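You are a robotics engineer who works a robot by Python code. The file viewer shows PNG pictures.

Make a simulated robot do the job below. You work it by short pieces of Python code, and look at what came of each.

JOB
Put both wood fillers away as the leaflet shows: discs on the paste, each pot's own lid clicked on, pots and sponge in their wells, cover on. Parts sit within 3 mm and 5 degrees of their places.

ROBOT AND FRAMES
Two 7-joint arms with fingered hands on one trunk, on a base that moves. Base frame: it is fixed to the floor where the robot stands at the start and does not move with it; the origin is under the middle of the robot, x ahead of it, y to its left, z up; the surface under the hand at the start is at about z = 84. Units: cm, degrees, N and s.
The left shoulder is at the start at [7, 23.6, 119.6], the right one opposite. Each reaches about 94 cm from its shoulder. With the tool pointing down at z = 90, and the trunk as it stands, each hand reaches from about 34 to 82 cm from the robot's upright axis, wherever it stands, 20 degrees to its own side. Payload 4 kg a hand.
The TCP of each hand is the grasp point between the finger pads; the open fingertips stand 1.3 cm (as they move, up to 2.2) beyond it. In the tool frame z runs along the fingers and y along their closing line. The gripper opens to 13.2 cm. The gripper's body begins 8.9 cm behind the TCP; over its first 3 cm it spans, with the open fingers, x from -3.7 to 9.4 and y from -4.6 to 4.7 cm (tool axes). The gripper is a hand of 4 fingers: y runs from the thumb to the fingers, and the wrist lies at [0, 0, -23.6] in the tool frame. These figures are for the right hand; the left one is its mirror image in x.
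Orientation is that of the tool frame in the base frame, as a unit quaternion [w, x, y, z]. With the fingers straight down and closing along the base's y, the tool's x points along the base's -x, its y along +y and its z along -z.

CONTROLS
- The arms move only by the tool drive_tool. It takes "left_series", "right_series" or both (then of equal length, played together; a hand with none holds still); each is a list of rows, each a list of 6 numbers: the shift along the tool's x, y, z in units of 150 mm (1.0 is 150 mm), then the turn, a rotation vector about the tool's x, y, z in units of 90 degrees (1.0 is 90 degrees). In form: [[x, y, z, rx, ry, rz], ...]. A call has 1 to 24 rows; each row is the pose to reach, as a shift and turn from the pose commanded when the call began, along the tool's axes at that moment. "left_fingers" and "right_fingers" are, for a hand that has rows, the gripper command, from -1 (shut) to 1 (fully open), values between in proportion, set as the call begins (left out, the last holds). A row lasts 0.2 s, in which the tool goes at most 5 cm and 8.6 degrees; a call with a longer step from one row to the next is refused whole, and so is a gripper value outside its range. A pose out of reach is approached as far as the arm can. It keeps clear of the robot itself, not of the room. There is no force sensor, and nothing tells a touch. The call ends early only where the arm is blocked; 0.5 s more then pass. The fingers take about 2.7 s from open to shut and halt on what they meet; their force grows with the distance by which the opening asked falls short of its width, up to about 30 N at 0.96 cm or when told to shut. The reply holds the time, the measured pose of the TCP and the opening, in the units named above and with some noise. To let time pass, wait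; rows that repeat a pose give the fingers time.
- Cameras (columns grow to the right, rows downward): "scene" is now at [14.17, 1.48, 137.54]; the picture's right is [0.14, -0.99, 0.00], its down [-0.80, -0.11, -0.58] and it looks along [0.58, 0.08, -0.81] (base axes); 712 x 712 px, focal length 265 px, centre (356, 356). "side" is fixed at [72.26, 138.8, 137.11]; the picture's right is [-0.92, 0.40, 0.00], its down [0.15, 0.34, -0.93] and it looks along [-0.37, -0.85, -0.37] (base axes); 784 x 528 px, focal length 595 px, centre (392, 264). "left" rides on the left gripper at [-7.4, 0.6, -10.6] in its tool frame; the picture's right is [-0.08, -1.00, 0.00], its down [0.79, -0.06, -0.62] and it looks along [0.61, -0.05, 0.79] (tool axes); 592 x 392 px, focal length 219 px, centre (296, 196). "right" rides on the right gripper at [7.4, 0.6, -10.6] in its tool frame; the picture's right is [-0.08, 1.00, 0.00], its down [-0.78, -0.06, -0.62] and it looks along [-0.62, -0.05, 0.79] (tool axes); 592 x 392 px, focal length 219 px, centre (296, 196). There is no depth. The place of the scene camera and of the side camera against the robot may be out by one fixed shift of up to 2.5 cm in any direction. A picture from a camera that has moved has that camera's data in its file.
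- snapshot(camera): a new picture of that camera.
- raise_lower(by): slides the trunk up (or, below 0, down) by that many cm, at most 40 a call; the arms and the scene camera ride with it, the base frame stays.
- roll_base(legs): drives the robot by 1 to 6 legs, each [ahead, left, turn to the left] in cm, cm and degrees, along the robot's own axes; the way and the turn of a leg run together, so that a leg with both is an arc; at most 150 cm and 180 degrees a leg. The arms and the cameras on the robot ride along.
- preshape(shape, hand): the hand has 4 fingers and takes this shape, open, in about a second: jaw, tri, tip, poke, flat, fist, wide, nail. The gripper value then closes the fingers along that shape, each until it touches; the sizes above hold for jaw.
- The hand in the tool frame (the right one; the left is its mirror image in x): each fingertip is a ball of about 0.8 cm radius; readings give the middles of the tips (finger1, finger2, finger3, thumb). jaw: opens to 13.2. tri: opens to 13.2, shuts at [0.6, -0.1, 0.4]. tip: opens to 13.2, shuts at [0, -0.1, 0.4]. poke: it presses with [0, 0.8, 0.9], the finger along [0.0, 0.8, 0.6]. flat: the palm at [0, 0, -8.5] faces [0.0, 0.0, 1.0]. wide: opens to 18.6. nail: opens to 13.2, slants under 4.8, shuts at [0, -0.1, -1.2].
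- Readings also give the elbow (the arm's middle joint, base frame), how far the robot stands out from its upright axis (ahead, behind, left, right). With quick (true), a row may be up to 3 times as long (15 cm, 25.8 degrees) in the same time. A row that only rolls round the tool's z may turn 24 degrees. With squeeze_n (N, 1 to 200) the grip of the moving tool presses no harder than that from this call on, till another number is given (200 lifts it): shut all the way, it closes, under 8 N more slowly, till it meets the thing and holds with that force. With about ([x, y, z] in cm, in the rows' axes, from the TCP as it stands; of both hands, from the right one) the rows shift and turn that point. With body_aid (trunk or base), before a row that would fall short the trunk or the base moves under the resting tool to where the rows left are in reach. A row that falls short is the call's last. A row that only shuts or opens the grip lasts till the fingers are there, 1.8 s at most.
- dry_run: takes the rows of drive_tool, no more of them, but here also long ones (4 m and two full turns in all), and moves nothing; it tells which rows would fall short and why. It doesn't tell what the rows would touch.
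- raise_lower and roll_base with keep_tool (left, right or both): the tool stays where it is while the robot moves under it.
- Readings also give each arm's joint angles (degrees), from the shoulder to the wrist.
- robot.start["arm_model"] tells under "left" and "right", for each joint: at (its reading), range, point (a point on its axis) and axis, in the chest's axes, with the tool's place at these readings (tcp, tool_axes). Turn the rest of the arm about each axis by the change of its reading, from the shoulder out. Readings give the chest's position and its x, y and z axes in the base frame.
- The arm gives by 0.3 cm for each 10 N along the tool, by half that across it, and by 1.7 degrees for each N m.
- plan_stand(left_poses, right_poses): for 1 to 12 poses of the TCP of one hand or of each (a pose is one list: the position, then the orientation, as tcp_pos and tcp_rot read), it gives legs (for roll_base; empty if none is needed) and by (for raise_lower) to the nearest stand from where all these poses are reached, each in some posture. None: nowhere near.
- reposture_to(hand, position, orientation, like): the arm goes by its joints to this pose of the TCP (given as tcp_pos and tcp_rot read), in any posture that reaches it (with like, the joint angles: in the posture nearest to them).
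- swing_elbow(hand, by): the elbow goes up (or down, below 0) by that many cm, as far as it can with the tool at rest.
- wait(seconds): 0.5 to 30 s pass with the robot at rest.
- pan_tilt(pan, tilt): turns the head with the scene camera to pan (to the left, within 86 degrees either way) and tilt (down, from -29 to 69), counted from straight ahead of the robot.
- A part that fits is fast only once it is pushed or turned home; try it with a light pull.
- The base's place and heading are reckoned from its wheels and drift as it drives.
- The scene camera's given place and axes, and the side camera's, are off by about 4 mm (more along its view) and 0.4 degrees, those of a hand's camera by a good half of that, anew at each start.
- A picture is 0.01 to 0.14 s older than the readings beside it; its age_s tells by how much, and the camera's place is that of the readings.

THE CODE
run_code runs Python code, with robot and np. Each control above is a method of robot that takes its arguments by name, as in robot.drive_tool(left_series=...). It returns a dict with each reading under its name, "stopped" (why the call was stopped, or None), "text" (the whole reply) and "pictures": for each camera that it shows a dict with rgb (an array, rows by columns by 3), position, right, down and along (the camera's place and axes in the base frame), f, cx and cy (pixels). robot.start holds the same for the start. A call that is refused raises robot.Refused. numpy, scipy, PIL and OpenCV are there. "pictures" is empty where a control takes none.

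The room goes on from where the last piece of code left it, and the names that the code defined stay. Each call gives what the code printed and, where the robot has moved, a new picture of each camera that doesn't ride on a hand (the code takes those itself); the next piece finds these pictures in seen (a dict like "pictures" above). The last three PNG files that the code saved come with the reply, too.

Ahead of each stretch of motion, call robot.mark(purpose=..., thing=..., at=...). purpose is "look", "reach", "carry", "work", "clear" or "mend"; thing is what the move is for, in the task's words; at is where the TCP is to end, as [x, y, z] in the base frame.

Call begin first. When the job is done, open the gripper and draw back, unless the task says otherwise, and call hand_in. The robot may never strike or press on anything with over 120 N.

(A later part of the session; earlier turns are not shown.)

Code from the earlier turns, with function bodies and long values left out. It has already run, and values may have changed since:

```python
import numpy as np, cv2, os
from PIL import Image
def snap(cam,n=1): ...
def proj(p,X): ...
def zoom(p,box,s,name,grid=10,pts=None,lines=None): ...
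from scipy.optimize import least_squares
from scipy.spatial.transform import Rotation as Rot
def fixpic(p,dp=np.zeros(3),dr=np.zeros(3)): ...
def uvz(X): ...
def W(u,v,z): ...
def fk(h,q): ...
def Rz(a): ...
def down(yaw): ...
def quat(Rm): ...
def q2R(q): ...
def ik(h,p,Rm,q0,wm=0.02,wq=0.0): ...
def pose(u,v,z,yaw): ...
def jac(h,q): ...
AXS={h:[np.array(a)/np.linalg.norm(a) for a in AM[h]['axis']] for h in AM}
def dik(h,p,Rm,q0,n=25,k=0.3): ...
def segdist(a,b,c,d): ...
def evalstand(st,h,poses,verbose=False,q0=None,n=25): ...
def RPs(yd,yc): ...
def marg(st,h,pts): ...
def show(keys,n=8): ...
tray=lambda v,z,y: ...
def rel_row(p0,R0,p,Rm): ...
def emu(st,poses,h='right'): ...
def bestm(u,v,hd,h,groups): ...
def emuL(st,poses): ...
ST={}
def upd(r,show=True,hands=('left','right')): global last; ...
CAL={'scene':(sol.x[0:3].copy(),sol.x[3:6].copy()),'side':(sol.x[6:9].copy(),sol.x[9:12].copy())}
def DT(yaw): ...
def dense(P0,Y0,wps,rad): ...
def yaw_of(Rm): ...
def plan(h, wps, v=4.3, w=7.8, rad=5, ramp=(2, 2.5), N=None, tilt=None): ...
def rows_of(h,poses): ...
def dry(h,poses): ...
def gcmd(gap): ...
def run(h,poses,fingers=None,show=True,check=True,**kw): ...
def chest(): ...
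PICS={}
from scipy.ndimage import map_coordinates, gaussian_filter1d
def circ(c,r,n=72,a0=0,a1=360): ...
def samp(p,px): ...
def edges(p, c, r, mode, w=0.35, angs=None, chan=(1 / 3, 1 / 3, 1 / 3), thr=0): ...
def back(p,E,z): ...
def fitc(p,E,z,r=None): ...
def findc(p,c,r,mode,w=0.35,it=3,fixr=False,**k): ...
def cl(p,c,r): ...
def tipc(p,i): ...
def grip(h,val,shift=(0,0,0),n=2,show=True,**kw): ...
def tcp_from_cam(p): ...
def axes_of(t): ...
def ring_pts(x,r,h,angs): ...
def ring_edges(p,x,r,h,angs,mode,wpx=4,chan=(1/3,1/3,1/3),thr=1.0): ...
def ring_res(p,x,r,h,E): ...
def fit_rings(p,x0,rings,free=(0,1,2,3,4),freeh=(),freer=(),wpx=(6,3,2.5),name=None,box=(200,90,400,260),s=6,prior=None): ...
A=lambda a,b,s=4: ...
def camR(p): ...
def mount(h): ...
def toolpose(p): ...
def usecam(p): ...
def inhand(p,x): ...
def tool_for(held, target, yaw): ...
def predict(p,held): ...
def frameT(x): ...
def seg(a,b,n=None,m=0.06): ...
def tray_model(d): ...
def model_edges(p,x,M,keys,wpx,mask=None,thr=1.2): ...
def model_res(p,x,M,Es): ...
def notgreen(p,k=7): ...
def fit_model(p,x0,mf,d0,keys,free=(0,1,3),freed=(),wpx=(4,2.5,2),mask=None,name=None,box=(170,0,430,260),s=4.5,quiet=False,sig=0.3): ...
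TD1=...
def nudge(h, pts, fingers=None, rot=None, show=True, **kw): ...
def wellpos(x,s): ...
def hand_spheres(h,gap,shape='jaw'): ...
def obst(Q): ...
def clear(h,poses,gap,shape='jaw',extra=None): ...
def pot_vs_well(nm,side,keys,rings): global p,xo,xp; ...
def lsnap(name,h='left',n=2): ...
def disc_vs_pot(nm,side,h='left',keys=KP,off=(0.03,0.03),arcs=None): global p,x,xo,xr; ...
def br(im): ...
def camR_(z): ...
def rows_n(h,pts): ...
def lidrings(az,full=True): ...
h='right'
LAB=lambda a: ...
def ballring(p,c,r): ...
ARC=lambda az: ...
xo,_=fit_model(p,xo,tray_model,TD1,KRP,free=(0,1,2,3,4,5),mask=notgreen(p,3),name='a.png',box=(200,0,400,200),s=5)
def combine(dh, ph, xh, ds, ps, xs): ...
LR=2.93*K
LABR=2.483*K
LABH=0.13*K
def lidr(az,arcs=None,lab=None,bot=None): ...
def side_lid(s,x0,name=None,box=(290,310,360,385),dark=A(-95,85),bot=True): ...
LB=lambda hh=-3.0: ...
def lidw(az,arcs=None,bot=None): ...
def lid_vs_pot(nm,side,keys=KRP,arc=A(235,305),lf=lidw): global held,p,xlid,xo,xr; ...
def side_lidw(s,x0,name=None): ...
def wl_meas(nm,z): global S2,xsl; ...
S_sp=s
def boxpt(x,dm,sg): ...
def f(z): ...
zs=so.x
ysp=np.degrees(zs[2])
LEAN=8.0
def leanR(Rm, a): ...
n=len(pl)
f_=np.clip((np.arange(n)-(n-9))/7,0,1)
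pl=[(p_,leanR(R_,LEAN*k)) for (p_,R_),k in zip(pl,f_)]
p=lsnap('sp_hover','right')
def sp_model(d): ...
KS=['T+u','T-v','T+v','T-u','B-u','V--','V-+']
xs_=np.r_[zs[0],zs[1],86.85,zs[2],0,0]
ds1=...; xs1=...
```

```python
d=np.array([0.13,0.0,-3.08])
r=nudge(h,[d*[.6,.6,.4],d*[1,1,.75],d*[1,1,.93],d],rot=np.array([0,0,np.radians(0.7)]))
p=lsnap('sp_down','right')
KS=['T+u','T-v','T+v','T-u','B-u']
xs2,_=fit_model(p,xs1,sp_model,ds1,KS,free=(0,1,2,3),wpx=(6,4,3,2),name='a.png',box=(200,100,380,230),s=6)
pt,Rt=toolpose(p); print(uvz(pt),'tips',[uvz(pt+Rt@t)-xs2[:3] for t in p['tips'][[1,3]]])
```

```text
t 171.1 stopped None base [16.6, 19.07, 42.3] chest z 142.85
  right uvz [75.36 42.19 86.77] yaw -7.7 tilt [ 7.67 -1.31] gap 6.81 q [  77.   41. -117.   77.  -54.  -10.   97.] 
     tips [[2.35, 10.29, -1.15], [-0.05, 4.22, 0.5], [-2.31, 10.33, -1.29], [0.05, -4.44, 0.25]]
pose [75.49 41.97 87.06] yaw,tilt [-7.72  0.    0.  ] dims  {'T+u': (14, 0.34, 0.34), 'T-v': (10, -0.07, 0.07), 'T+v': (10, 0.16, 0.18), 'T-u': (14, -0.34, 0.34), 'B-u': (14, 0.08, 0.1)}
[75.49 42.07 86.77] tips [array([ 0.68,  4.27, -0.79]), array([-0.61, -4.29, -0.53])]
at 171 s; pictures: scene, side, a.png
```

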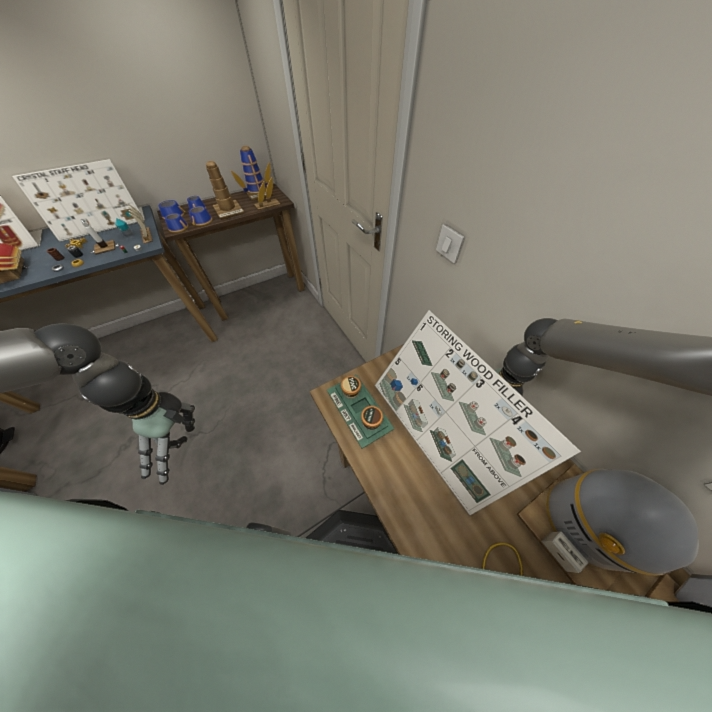

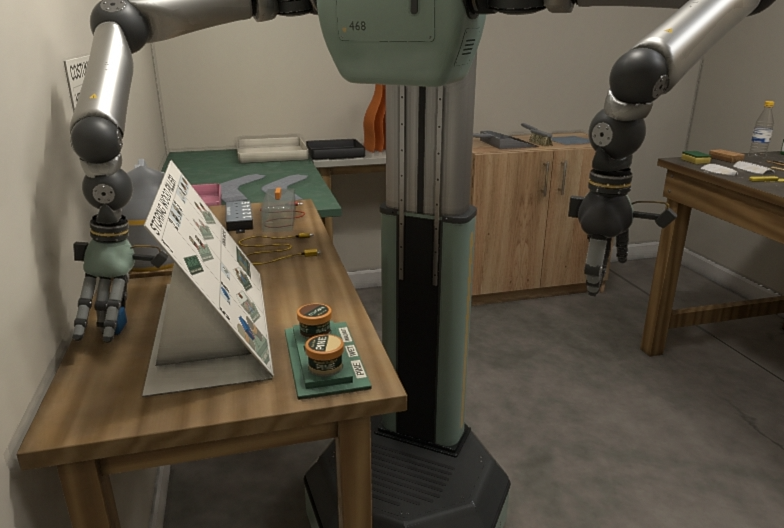

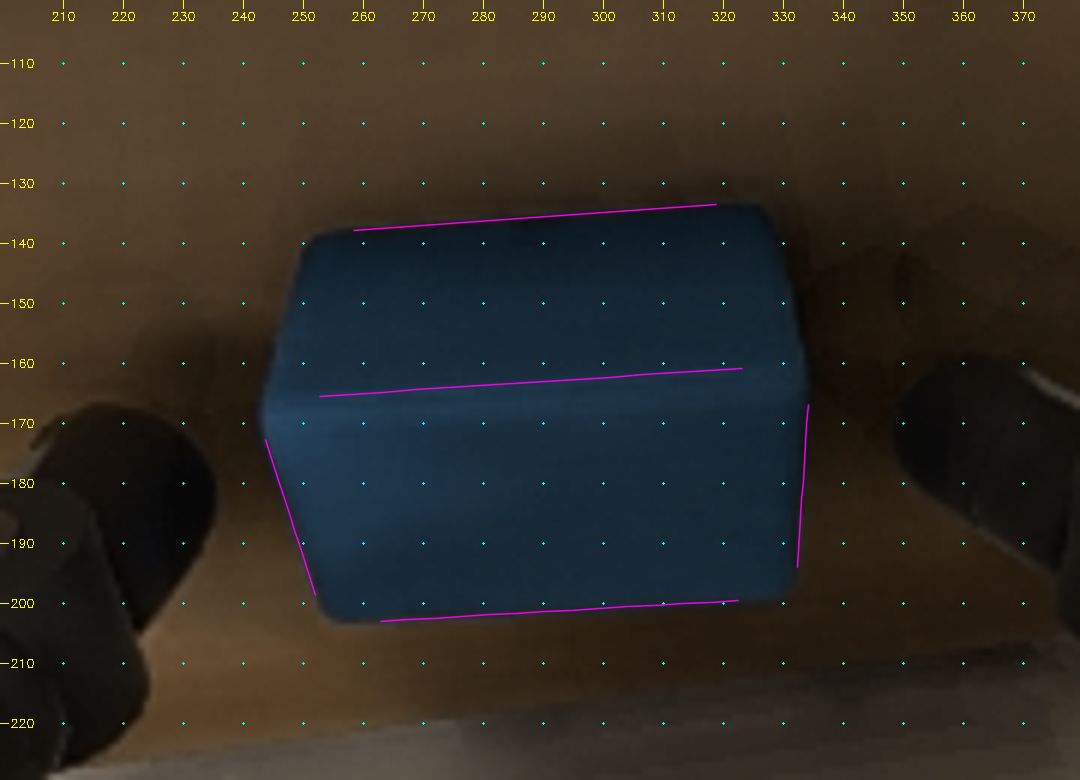

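```python
r=grip(h,-1,(0,0,0),n=9,squeeze_n=5)
p=lsnap('sp_shut','right')
xs3,_=fit_model(p,xs2,sp_model,ds1,KS,free=(0,1,2,3),wpx=(6,4,3,2),name='a.png',box=(200,100,380,230),s=6)
pt,Rt=toolpose(p); print(uvz(pt),'tips',[uvz(pt+Rt@t)-xs3[:3] for t in p['tips'][[1,3]]])
```

```text
t 174.1 stopped None base [16.6, 19.07, 42.3] chest z 142.85
  right uvz [75.35 42.19 86.76] yaw -7.6 tilt [ 7.78 -1.08] gap 4.52 q [  77.   41. -117.   77.  -54.  -10.   97.] 
     tips [[2.28, 8.64, 0.0], [-0.03, 2.99, 0.49], [-2.26, 8.43, 0.15], [0.04, -3.29, 0.37]]
pose [75.49 41.99 87.08] yaw,tilt [-7.96  0.    0.  ] dims  {'T+u': (14, 0.35, 0.35), 'T-v': (10, -0.05, 0.19), 'T+v': (10, 0.24, 0.39), 'T-u': (14, -0.34, 0.34), 'B-u': (14, 0.09, 0.11)}
[75.48 42.08 86.76] tips [array([ 0.49,  3.04, -0.81]), array([-0.44, -3.17, -0.68])]
at 174 s; pictures: scene, side, a.png
```

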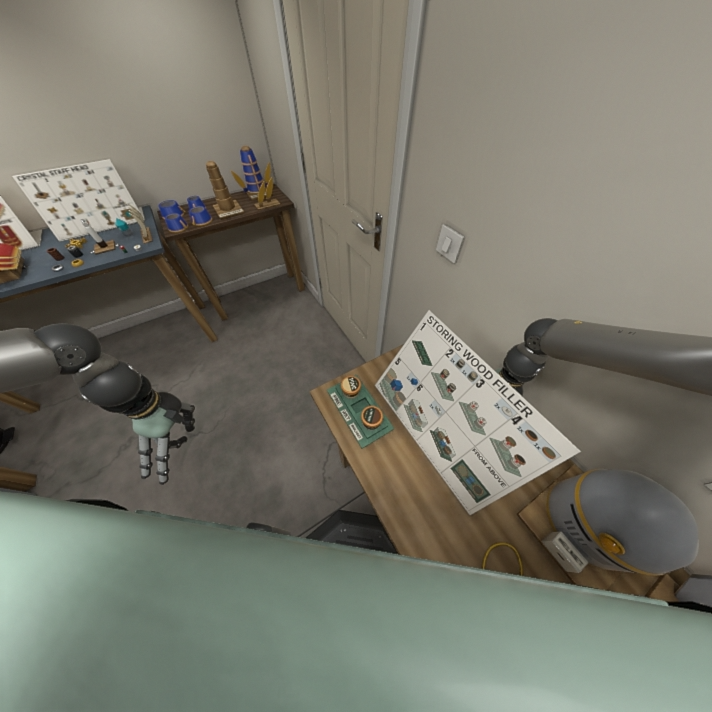

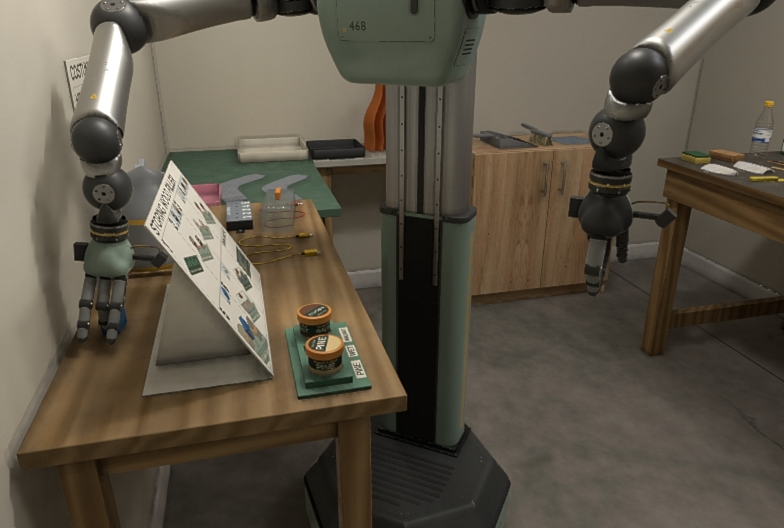

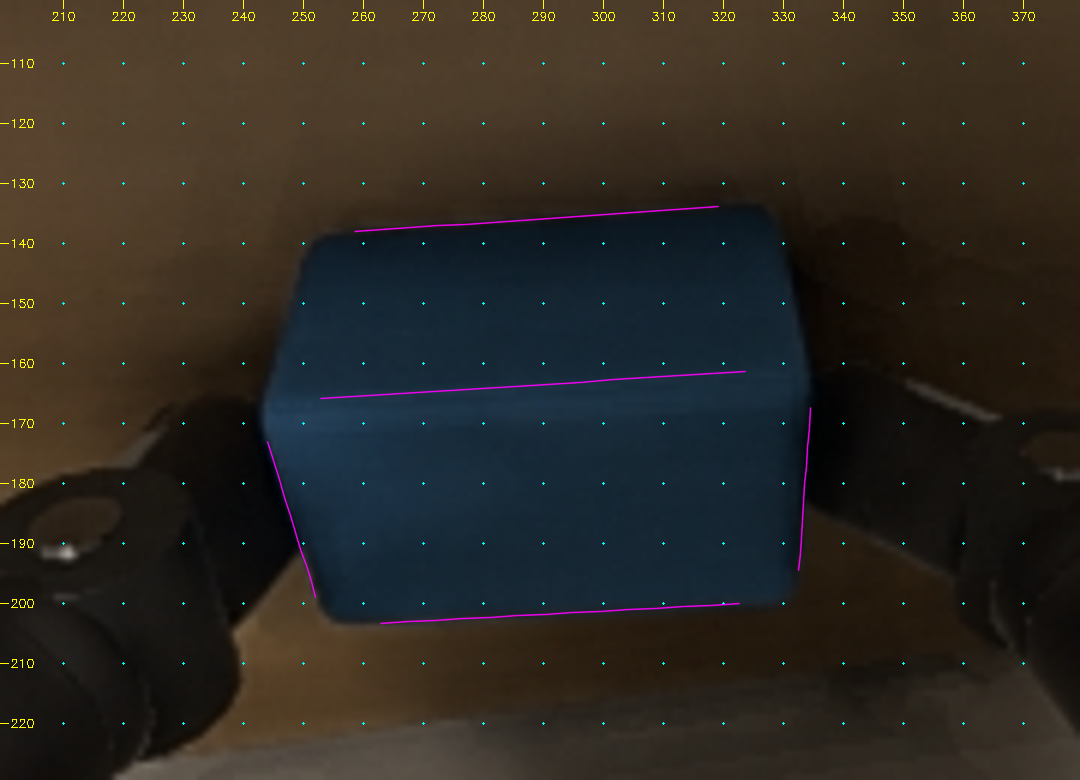

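```python
robot.mark(purpose='carry',thing='sponge',at=list(W(40.75,61.9,87.6)))
def pose_in(p,x):
    pt,Rt=toolpose(p); o,Rm=frameT(x); return Rt.T@(o-pt),Rt.T@Rm
def pose_pred(p,hd):
    pt,Rt=toolpose(p); o=pt+Rt@hd[0]; Rm=Rt@hd[1]; n=uvz(Rm[:,2]); a=uvz(Rm[:,0])
    return np.r_[uvz(o),np.arctan2(a[1],a[0]),n[:2]/n[2]]
hs=pose_in(p,xs3); print(pose_pred(p,hs),xs3)
r=nudge(h,[(0,0,0.3),(0,0,0.9),(0,0,1.6),(0,0,2.3)])
p=lsnap('sp_lift','right')
xs4,_=fit_model(p,pose_pred(p,hs),sp_model,ds1,KS,free=(0,1,2,3),wpx=(6,4,3,2),name='a.png',box=(200,100,380,230),s=6)
print(pose_in(p,xs4)[0],hs[0])
```

```text
[75.49 41.99 87.08 -0.14 -0.   -0.  ] [75.49 41.99 87.08 -0.14  0.    0.  ]
t 175.3 stopped None base [16.6, 19.07, 42.3] chest z 142.85
  right uvz [75.6  42.04 89.11] yaw -7.6 tilt [ 7.78 -1.08] gap 4.52 q [  80.   43. -117.   81.  -56.  -10.   98.] 
     tips [[2.28, 8.64, 0.0], [-0.03, 2.99, 0.49], [-2.38, 8.29, 0.21], [0.04, -3.29, 0.37]]
pose [75.47 41.74 89.34] yaw,tilt [-8.    0.06  0.03] dims  {'T+u': (14, 0.33, 0.33), 'T-v': (10, -0.06, 0.12), 'T+v': (10, 0.16, 0.26), 'T-u': (14, -0.36, 0.36), 'B-u': (14, 0.11, 0.12)}
[-0.07 -0.09 -0.3 ] [-0.06 -0.09 -0.32]
at 175 s; pictures: scene, side, a.png
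```

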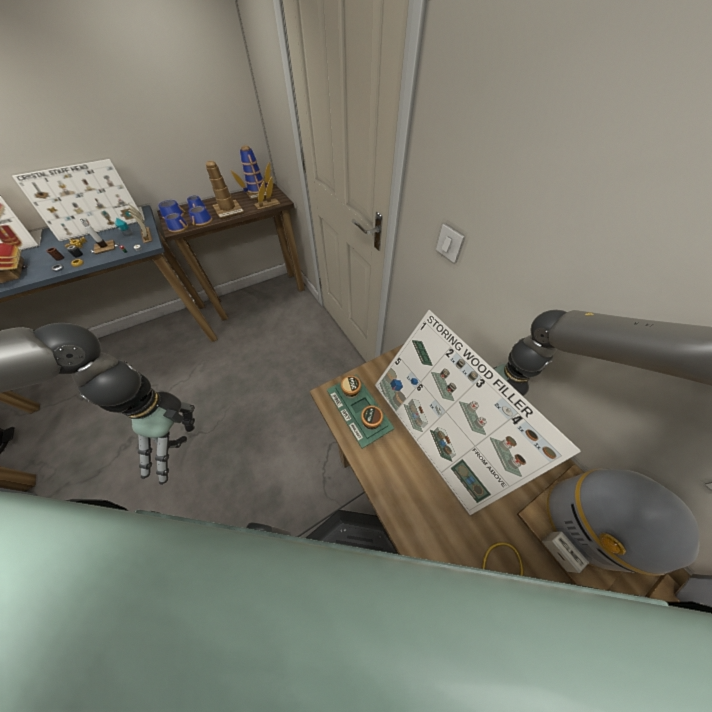

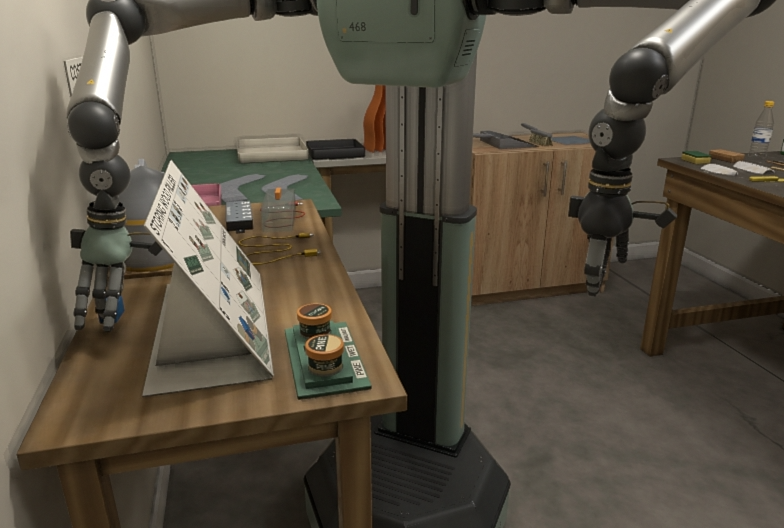

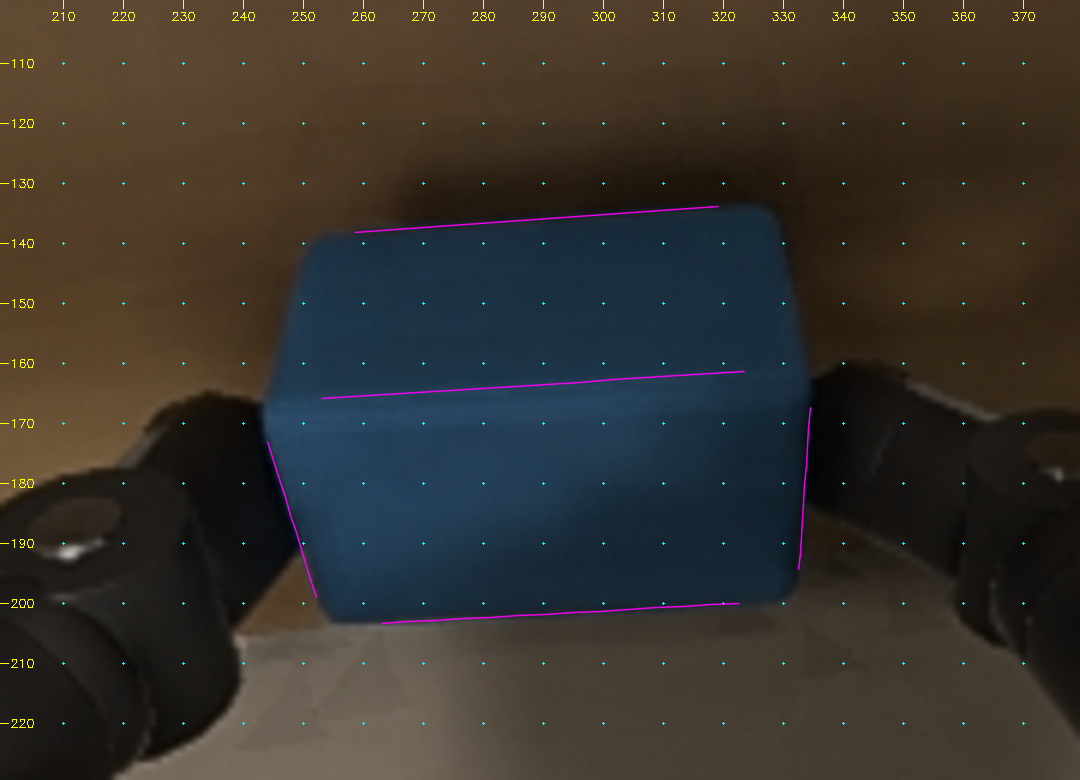

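```python
usecam(p); hs=pose_in(p,xs4)
def plan_lean(h,wps,lean0,prof,**kw):
    R0=ST[h]['R'].copy(); ST[h]['R']=leanR(R0,-lean0)
    try: pl=plan(h,wps,**kw)
    finally: ST[h]['R']=R0
    n=len(pl); return [(p_,leanR(R_,np.interp((i+1)/n,*prof))) for i,(p_,R_) in enumerate(pl)]
Rend=leanR(DT(90.1),7.85)
tp=uvz(W(40.75,61.9,90.0)-Rend@(hs[0]+[-0.15,0,0.15])); print(tp)
extra=np.array([(0,sy*1.2,1.4,2.1) for sy in (-1,1)])
for yy,prof in ((42,([0,.15,.3,.7,.95,1],[7.85,6,2,2,7.85,7.85])),(55,([0,1],[7.85,7.85])),(48,([0,1],[7.85,7.85]))):
    pl=plan_lean(h,[(75.6,42,97,yy-8),(75.6,43,119.5,yy),(58,52,119.5,68),(46,60,108,84),(tp[0],tp[1],99,90.1),(*tp,90.1)],7.85,prof,v=4.1,w=7.4,rad=6,ramp=(3,4))
    print(len(pl),dry(h,pl)); clear(h,pl,4.6,'tip',extra)
```

```text
[40.66 61.7  89.82]
28 every row is in reach
Traceback (most recent call last):
  File "code120", line 12, in <module>
    print(len(pl),dry(h,pl)); clear(h,pl,4.6,'tip',extra)
                              ~~~~~^^^^^^^^^^^^^^^^^^^^^^
  File "code36", line 29, in clear
    q,err,mg,P_=dik(h,RC.T@(p_-C),RC.T@Rm,q,n=7,k=0.1); Pw=P_@RC.T+C; mgs.append(int(mg.min()))
                ~~~^^^^^^^^^^^^^^^^^^^^^^^^^^^^^^^^^^^
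  File "code9", line 23, in dik
    pp,RR,P_,J=jac(h,q)
               ~~~^^^^^
  File "code9", line 9, in jac
    th=np.radians(q[i]-m['at'][i]); K=KS[h][i]
                                      ~~^^^
TypeError: list indices must be integers or slices, not str
at 175 s; pictures: scene, side
```

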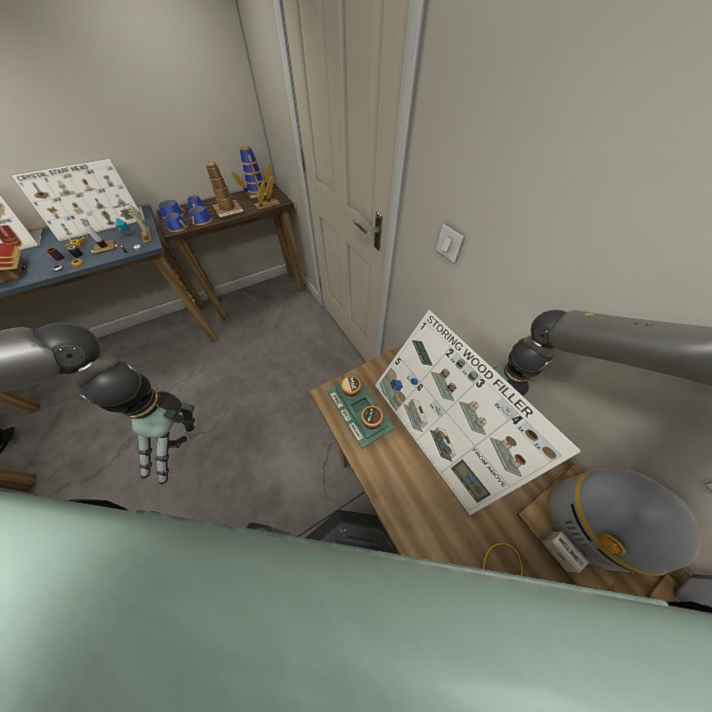

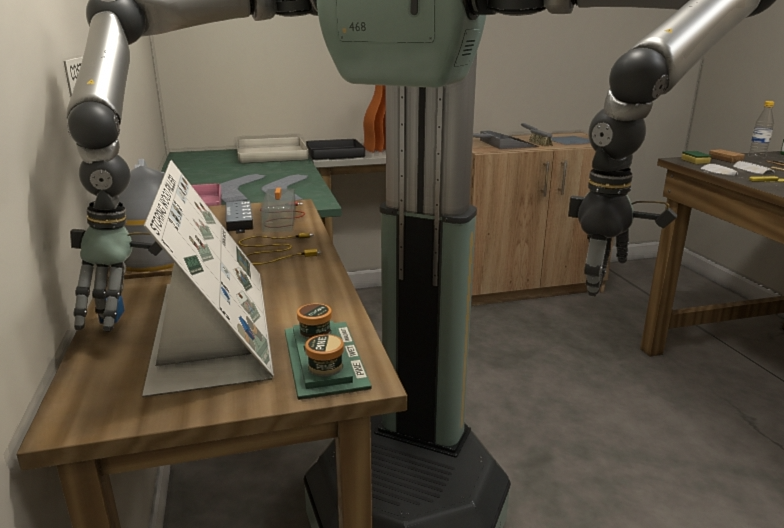

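```python
KSP=['T+u','T-v','T+v','T-u','B-u']
KS={hh:[np.array([[0,-a[2],a[1]],[a[2],0,-a[0]],[-a[1],a[0],0]]) for a in AXS[hh]] for hh in ('left','right')}
C,RC=chest(); print(C+RC@jac(h,ST[h]['q'])[0],ST[h]['p'])
for yy,prof in ((42,([0,.15,.3,.7,.95,1],[7.85,6,2,2,7.85,7.85])),(55,([0,1],[7.85,7.85])),(48,([0,1],[7.85,7.85]))):
    pl=plan_lean(h,[(75.6,42,97,yy-8),(75.6,43,119.5,yy),(58,52,119.5,68),(46,60,108,84),(tp[0],tp[1],99,90.1),(*tp,90.1)],7.85,prof,v=4.1,w=7.4,rad=6,ramp=(3,4))
    print(len(pl)); clear(h,pl,4.6,'tip',extra)
```

```text
[80.9  30.12 89.29] [80.87 30.08 89.03]
28
{'leaflet': (2.5, 6, 15), 'prop': (7.1, 4, 15), 'wall': (1.9, 5, 17), 'helmet': (18.3, 2, 6), 'plate': (31.3, 2, 23)} min joint margin 9
29
{'leaflet': (1.4, 10, 11), 'prop': (6.0, 5, 15), 'wall': (2.4, 2, 17), 'helmet': (18.3, 2, 6), 'plate': (30.9, 4, 23)} min joint margin 9
28
{'leaflet': (1.9, 9, 11), 'prop': (6.2, 5, 15), 'wall': (2.4, 2, 17), 'helmet': (18.3, 2, 6), 'plate': (31.1, 3, 23)} min joint margin 9
at 175 s; pictures: none, as the robot has not moved
```

```python
r=run(h,pl)
p=lsnap('sp_over','right')
Image.fromarray(p['rgb']).resize((1184,784),Image.BICUBIC).save('c.png')
S1=fixpic(snap('side',8),*CAL['side']); zoom(S1,(275,280,365,380),11,'b.png')
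xs5,_=fit_model(p,pose_pred(p,hs),sp_model,ds1,KSP,free=(0,1,2,3),wpx=(6,4,3,2),name='a.png',box=(200,70,380,240),s=6)
print(pose_in(p,xs5)[0],hs[0])
```

```text
t 182.0 stopped None base [16.6, 19.07, 42.3] chest z 142.64
  right uvz [40.51 62.27 89.8 ] yaw 90.1 tilt [0.07 7.63] gap 4.52 q [  84.   -1. -125.   83.  -49.   -7.   46.] 
     tips [[2.28, 8.64, 0.0], [-0.03, 2.99, 0.49], [-2.38, 8.29, 0.21], [0.04, -3.29, 0.37]]
pose [40.39 62.18 90.12] yaw,tilt [89.32 -0.07  0.2 ] dims  {'T+u': (14, 0.33, 0.33), 'T-v': (10, -0.08, 0.22), 'T+v': (10, 0.09, 0.13), 'T-u': (14, -0.41, 0.41), 'B-u': (14, 0.06, 0.12)}
[-0.09 -0.1  -0.33] [-0.07 -0.09 -0.3 ]
at 182 s; pictures: scene, side, c.png, b.png, a.png
```

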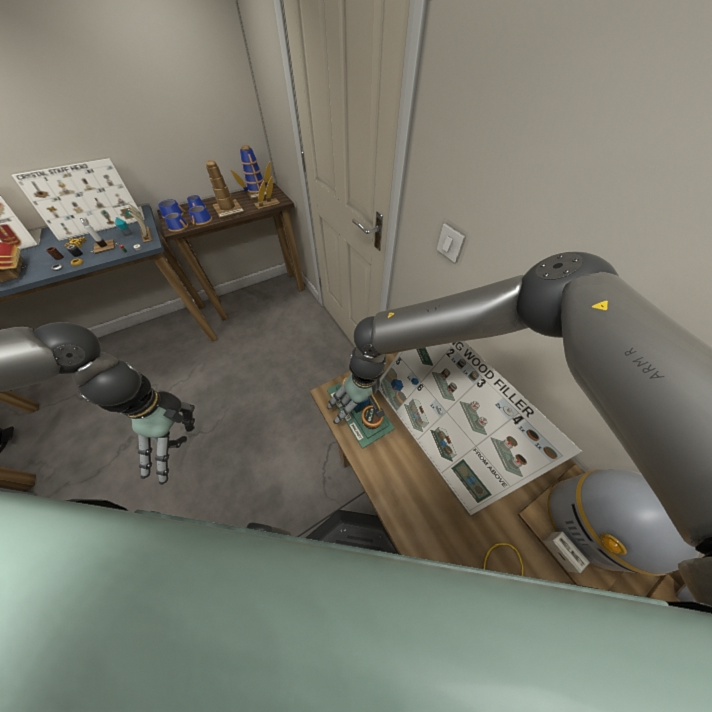

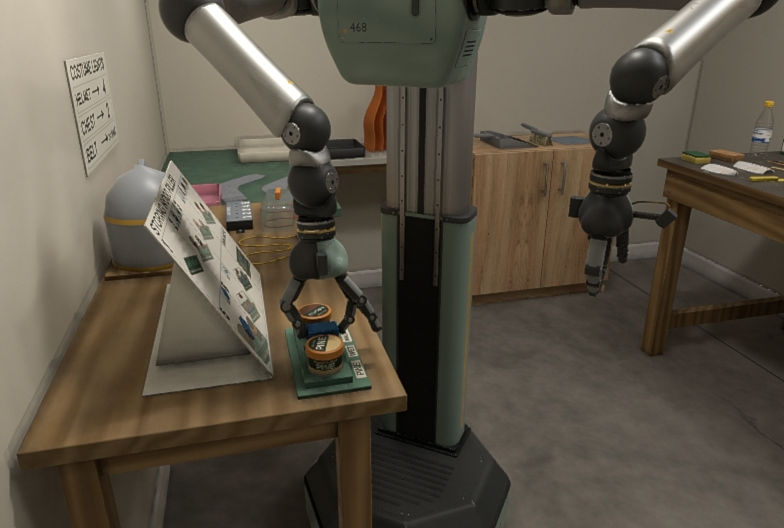

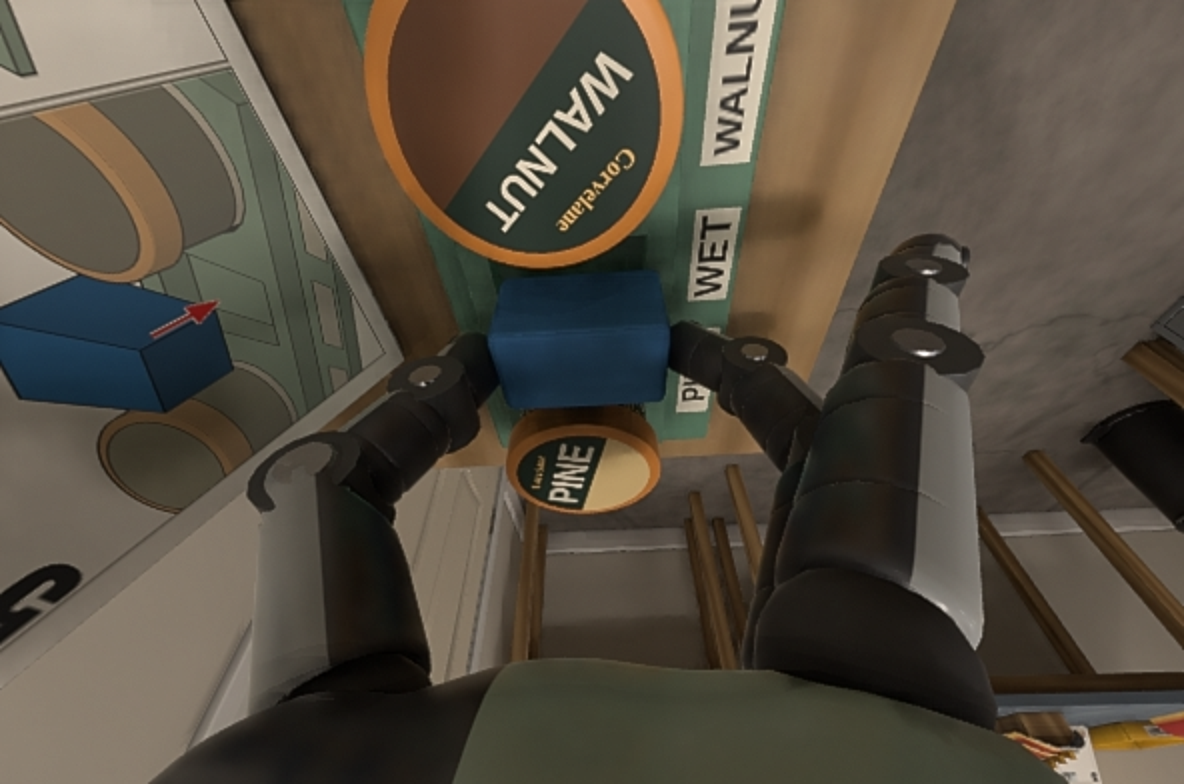

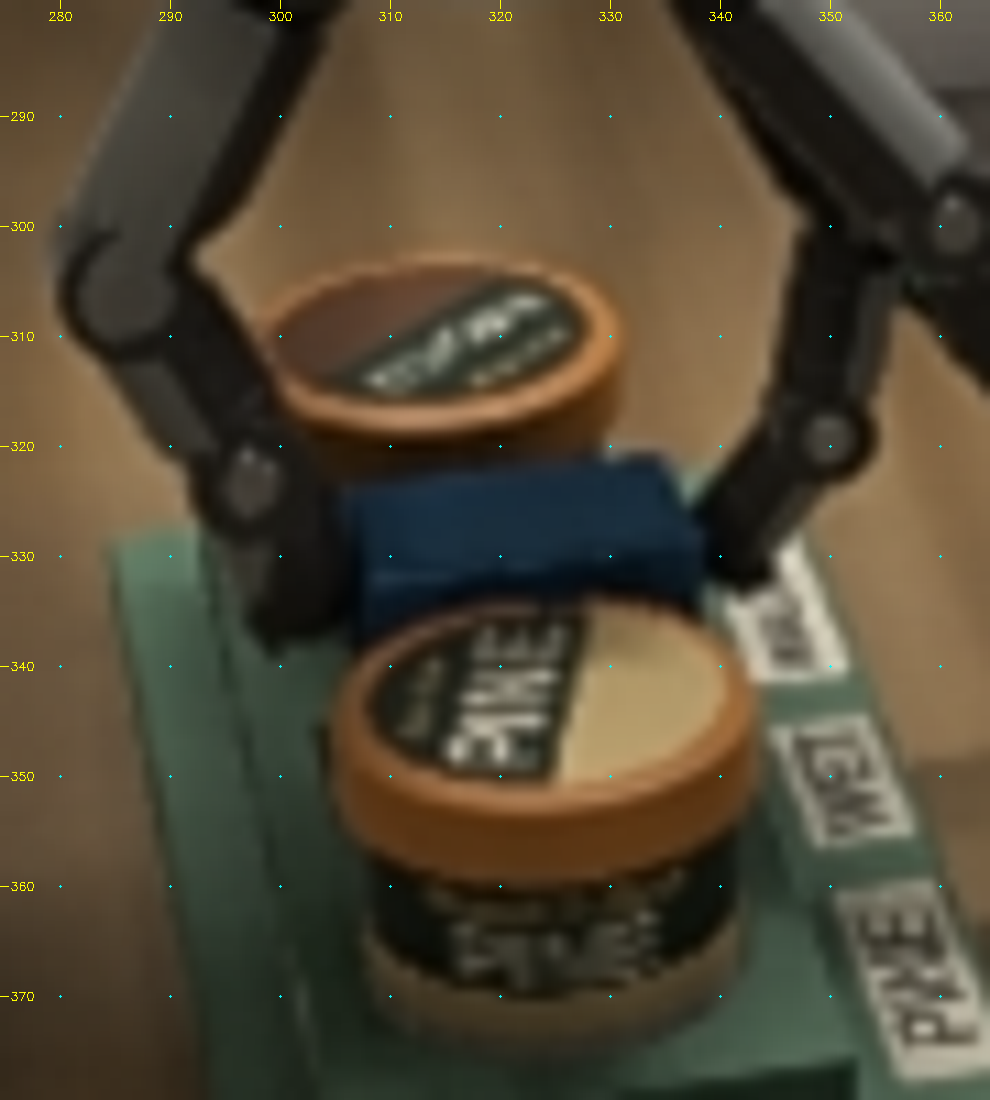

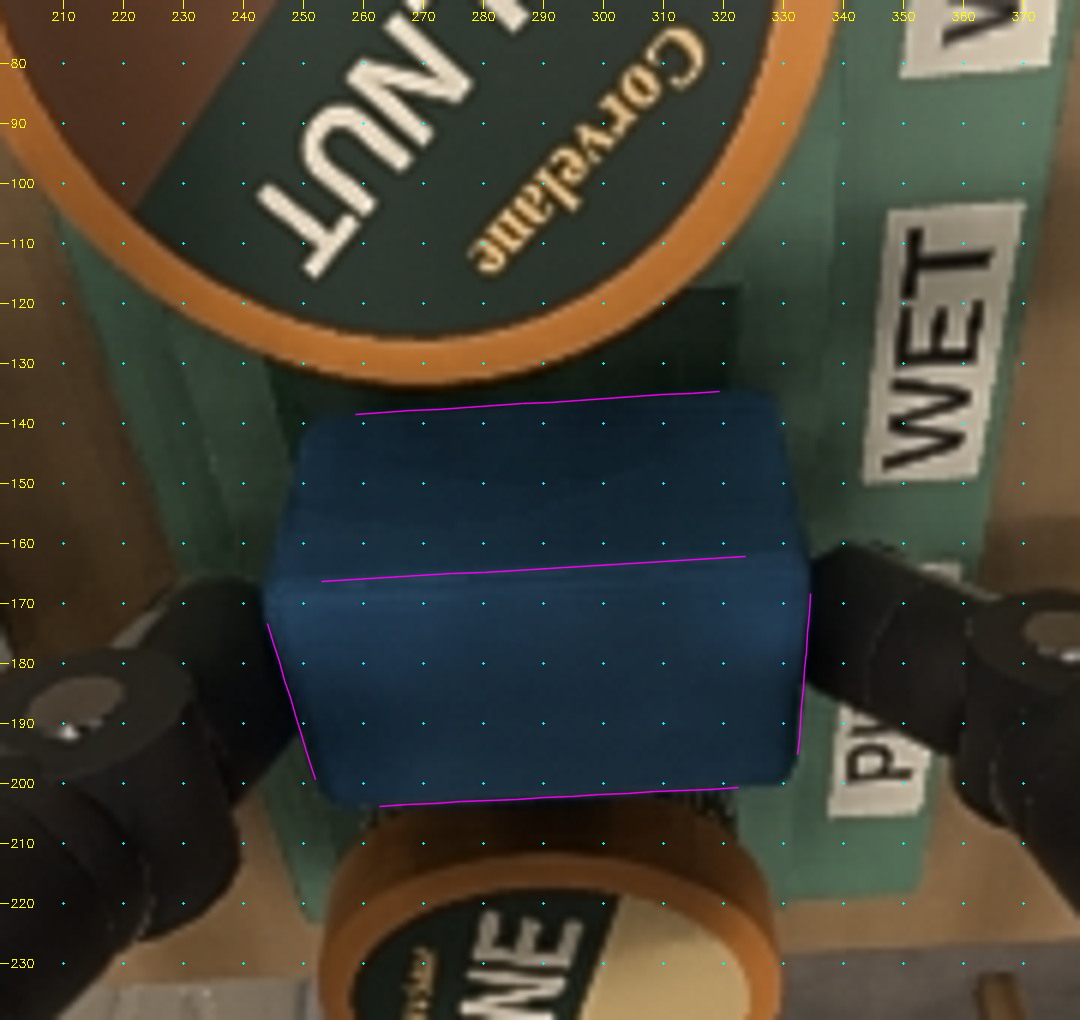

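```python
def rays(p,px):
    d=p['along']+p['right']*((px[:,0:1]-p['cx'])/p['f'])+p['down']*((px[:,1:2]-p['cy'])/p['f']); return d/np.linalg.norm(d,axis=1)[:,None]
def sdbox(o,d,x,dm,rr):
    c,Rm=frameT(x); c=c-Rm[:,2]*dm[2]/2; ol=(o-c)@Rm; dl=d@Rm; hb=np.array(dm)/2-rr
    t0=-(dl@ol); lo=t0-4; hi=t0+4
    def sd(t):
        q=np.abs(ol+dl*t[:,None])-hb; return np.linalg.norm(np.maximum(q,0),axis=1)+np.minimum(q.max(1),0)-rr
    for _ in range(45):
        a=lo+(hi-lo)*0.382; b=lo+(hi-lo)*0.618; m=sd(a)<sd(b); hi=np.where(m,b,hi); lo=np.where(m,lo,a)
    return sd((lo+hi)/2)*p_f/np.abs(t0)
def sil(p,box,keep=None,wpx=3.0):
    from scipy.ndimage import label, binary_fill_holes, gaussian_filter
    im=p['rgb'].astype(float); bl=gaussian_filter((im[...,2]-im[...,0]*1.0)/(im.sum(2)+20),0.6)
    x0,y0,x1,y1=box; m=np.zeros(bl.shape,bool); m[y0:y1,x0:x1]=bl[y0:y1,x0:x1]>0.09
    lb,n=label(m); m=binary_fill_holes(lb==1+np.argmax(np.bincount(lb.ravel())[1:]))
    c=max(cv2.findContours(m.astype(np.uint8),cv2.RETR_EXTERNAL,cv2.CHAIN_APPROX_NONE)[0],key=len)[:,0].astype(float)
    c=gaussian_filter1d(c,1.5,axis=0,mode='wrap'); t=np.roll(c,-2,0)-np.roll(c,2,0); t/=np.linalg.norm(t,axis=1)[:,None]; nr=np.c_[t[:,1],-t[:,0]]
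    nr*=np.sign(((c-c.mean(0))*nr).sum(1))[:,None]
    s=np.linspace(-wpx,wpx,41); col=samp(p,c[:,None]+nr[:,None]*s[None,:,None]); sc=np.linalg.norm(gaussian_filter1d(col,0.6/(s[1]-s[0]),axis=1,order=1),axis=2)
    j=sc.argmax(1); e=c+nr*s[j][:,None]; ok=(j>1)&(j<39)&(e[:,0]>4)&(e[:,1]>4)
    if keep is not None: ok&=keep(e)
    return e[ok]
views=[(S_sp,sil(S_sp,(90,295,140,345),wpx=2)),(PICS['wl_hover'],sil(PICS['wl_hover'],(0,0,140,110))[::2]),(PICS['sp_hover'],sil(PICS['sp_hover'],(230,95,350,190))[::2]),(PICS['sp_down'],sil(PICS['sp_down'],(220,110,360,220))[::2])]
def ff(z):
    global p_f
    x=np.r_[z[0],z[1],z[2],z[3],0,0]; o=[]
    for i,(pp,e) in enumerate(views):
        p_f=pp['f']; o.append(sdbox(pp['position']+W(*z[8+3*i:11+3*i]),rays(pp,e),x,z[4:7],z[7])*(1 if i==0 else 0.6))
    return np.r_[np.concatenate(o),(z[8:11]-[0.5,0,-0.1])/0.4,z[11:14]/0.15,z[14:20]/0.07]
so=least_squares(ff,np.r_[75.5,42,86.9,-0.135,3.05,5.1,3.0,0.2,0.5,0,-0.1,np.zeros(9)],loss='soft_l1',f_scale=0.4)
print(so.x.round(3),'bottom z',so.x[2]-so.x[6],np.median(np.abs(so.fun))); SPD=so.x[4:7].copy(); SPR=so.x[7]
```

```text
[75.18 42.13 87.57 -0.14  2.9   4.86  3.13  0.3   0.19 -0.06  0.39 -0.03 -0.16 -0.    0.02 -0.01  0.01 -0.01  0.09 -0.02] bottom z 84.44040014002854 0.07101705053477651
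at 182 s; pictures: none, as the robot has not moved
```

```python
def ref_hand(p,name=None):
    # tray centre from both lids and the tray's edges
    a,_=fit_rings(p,np.r_[40.8,56.09,89.95,0,0],[dict(r=LR,h=-0.05,a=A(-20,200),m='fall',chan=(1,-0.3,-0.5)),dict(r=LABR,h=LABH,a=A(-30,210),m='rise',chan=(1,0,-0.3))][1:],free=(0,1,2),wpx=(10,6,3,2))
    b,_=fit_rings(p,np.r_[a[0]-0.05,a[1]+11.62,a[2],0,0],[lidr(270)[0],lidr(270)[2]],free=(0,1,2),wpx=(5,3,2))
    return a,b
p=PICS['sp_over']
a,b=ref_hand(p)
mk=notgreen(p,3)
xo2,_=fit_model(p,np.r_[a[0]-0.05,a[1]+5.83,a[2]-3.88,xo[3],0,0],tray_model,TD1,['B+u','B-u','S-v','S-u','S+u'],free=(0,1,2),mask=mk,wpx=(3,2),name='a.png',box=(170,0,420,260))
print('tray from lids',a[:3]+[-0.05,5.83,-3.88],b[:3]+[0.02,-5.81,-3.88])
sa=side_lidw(S1,np.r_[40.47,56.09,89.87,0,0]); sb=side_lid(S1,np.r_[40.44,67.71,89.87,0,0],bot=False)
eh=sil(p,(230,125,345,210),keep=lambda e:~((e[:,1]>160)&(e[:,1]<192)&((e[:,0]<255)|(e[:,0]>325))))
es=sil(S1,(300,315,342,338),keep=lambda e:(e[:,1]<326)&(e[:,0]>309),wpx=2)
zoom(S1,(295,310,350,345),18,'b.png',pts=es); zoom(p,(230,120,350,215),9,'c.png',pts=eh)
```

```text
pos [40.84 55.89 89.95] tilt deg [0. 0.] med res [(61, 0.05)] [] []
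pos [40.85 67.86 89.9 ] tilt deg [0. 0.] med res [(91, 0.25), (91, 0.21)] [] []
pose [40.79 61.67 86.05] yaw,tilt [-0.3  0.   0. ] dims  {'B+u': (24, -0.23, 0.55), 'B-u': (39, 0.09, 0.23), 'S-v': (1, -0.0, 0.0), 'S-u': (7, -0.31, 0.31), 'S+u': (6, 0.08, 0.12)}
tray from lids [40.79 61.72 86.07] [40.87 62.05 86.02]
pos [40.45 56.09 89.86] tilt deg [0. 0.] med res [(91, 0.14)] [] []
pos [40.42 67.71 89.87] tilt deg [0. 0.] med res [(44, 0.08)] [] []
at 182 s; pictures: a.png, b.png, c.png
```

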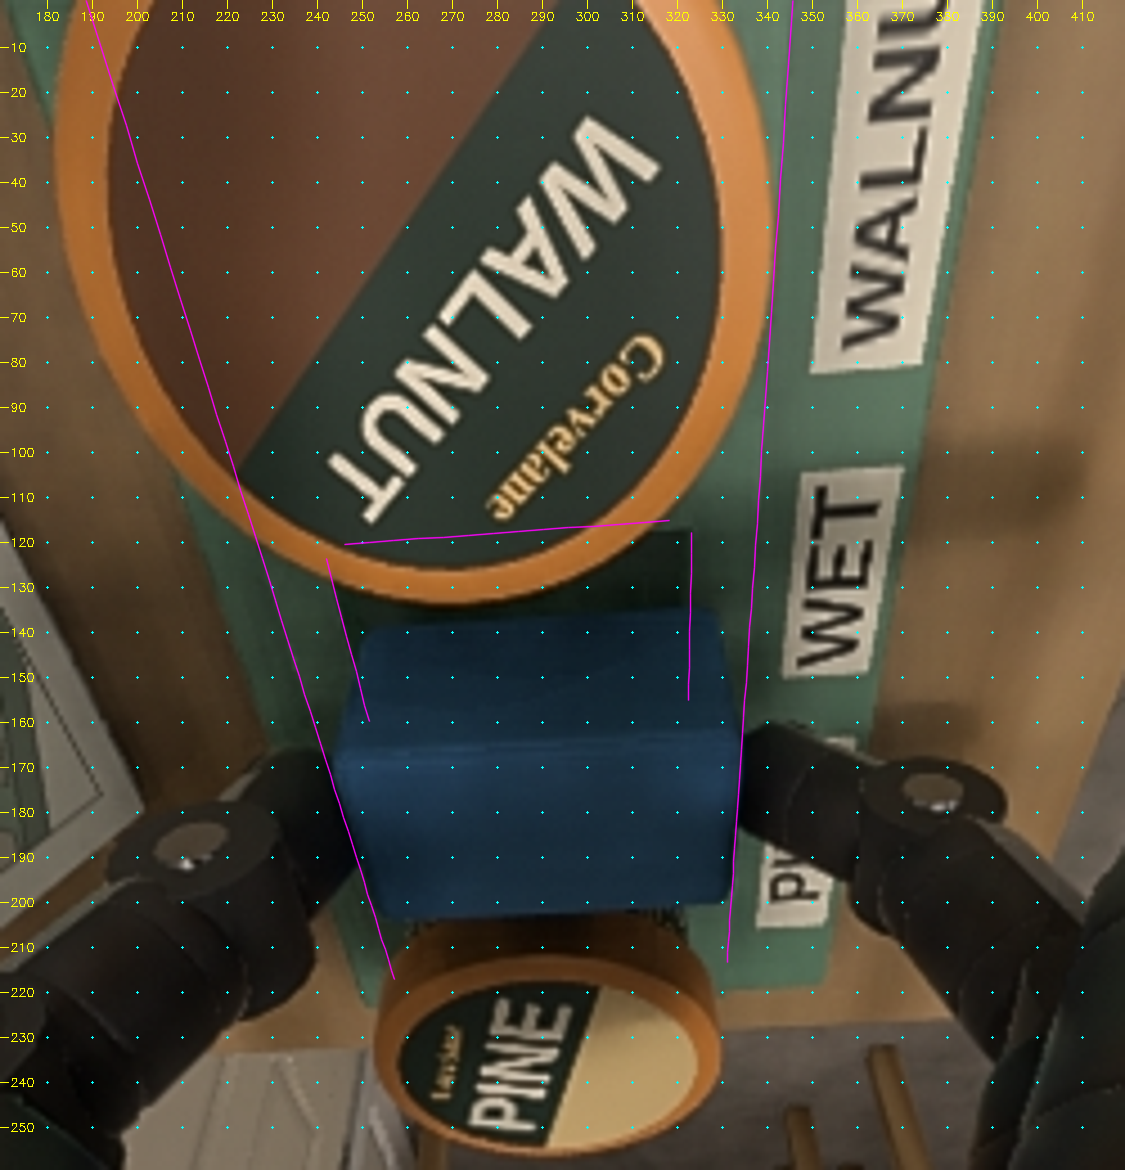

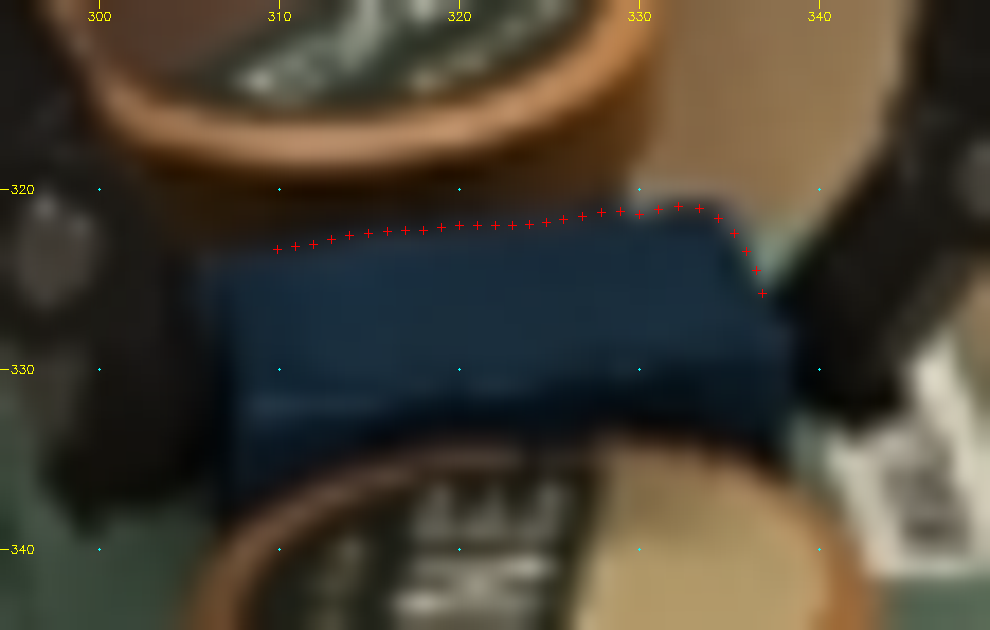

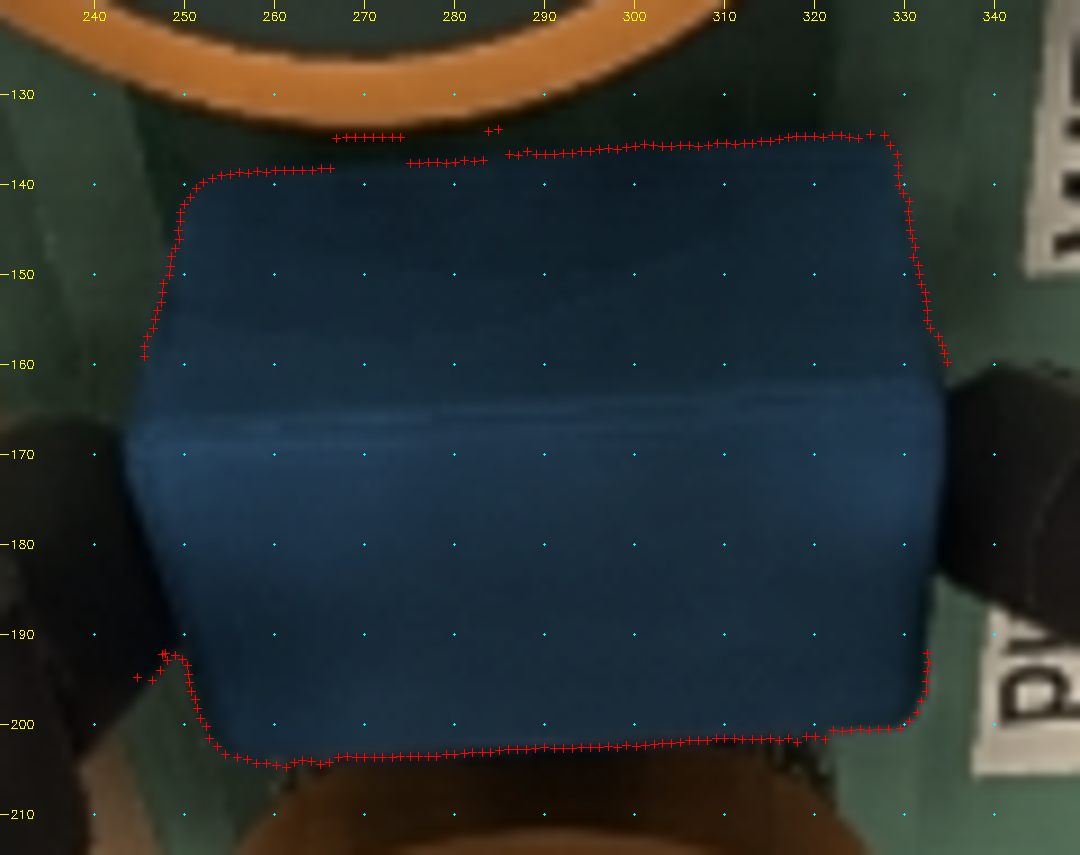

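```python
def side_cal(S,a,b):
    ta=proj(S,W(*side_lidw(S,np.r_[40.47,56.09,89.87,0,0])[:3])[None]+[0,0,LABH])[0]; tb=proj(S,W(*side_lid(S,np.r_[40.44,67.71,89.87,0,0],bot=False)[:3])[None]+[0,0,LABH])[0]
    def mk(z): s=dict(S); s['position']=S['position']+W(*z); return s
    so=least_squares(lambda z:np.r_[proj(mk(z),W(*a[:3])[None]+[0,0,LABH])[0]-ta,proj(mk(z),W(*b[:3])[None]+[0,0,LABH])[0]-tb,z*0.005],np.zeros(3))
    print('side shift',so.x,so.fun[:4]); return mk(so.x)
def sponge_fit(p,S,a,b,x0,es,eh,dims=None):
    Sc=side_cal(S,a,b)
    def ff(z):
        global p_f
        x=np.r_[z[:4],0,z[5]]; dm=SPD*z[4]
        p_f=p['f']; o1=sdbox(p['position'],rays(p,eh),x,dm,SPR*z[4]); p_f=S['f']; o2=sdbox(Sc['position'],rays(Sc,es),x,dm,SPR*z[4])
        return np.r_[o1,o2*1.5,z[5]/np.radians(1)*0.3]
    so=least_squares(ff,np.r_[x0[:4],1.03,0],loss='cauchy',f_scale=0.3); z=so.x
    print('sponge top',z[:3],'yaw',np.degrees(z[3]),'scale',z[4],SPD*z[4],'tilt v',np.degrees(z[5]),'res',np.median(abs(so.fun[:len(eh)])),np.median(abs(so.fun[len(eh):]))); return z
z=sponge_fit(p,S1,a,b,xs5,es,eh)
mid=(a[:3]+b[:3])/2; print('slot-sponge',mid+[-0.03,0.09,0]-z[:3],'bottom above block',z[2]-SPD[2]*z[4]-(mid[2]-3.88),z[2]-SPD[2]*z[4]-85.78)
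```

```text
pos [40.45 56.09 89.86] tilt deg [0. 0.] med res [(91, 0.14)] [] []
pos [40.42 67.71 89.87] tilt deg [0. 0.] med res [(44, 0.08)] [] []
side shift [0.8  3.32 1.84] [ 0.18 -0.05 -0.16  0.05]
sponge top [40.4  62.28 90.2 ] yaw 89.34479737043897 scale 1.0526142478405491 [3.05 5.11 3.29] tilt v -0.47044493158938294 res 0.12522188586704697 0.290555585396833
slot-sponge [ 0.42 -0.32 -0.28] bottom above block 0.862591808615889 1.127617368780733
at 182 s; pictures: none, as the robot has not moved
```

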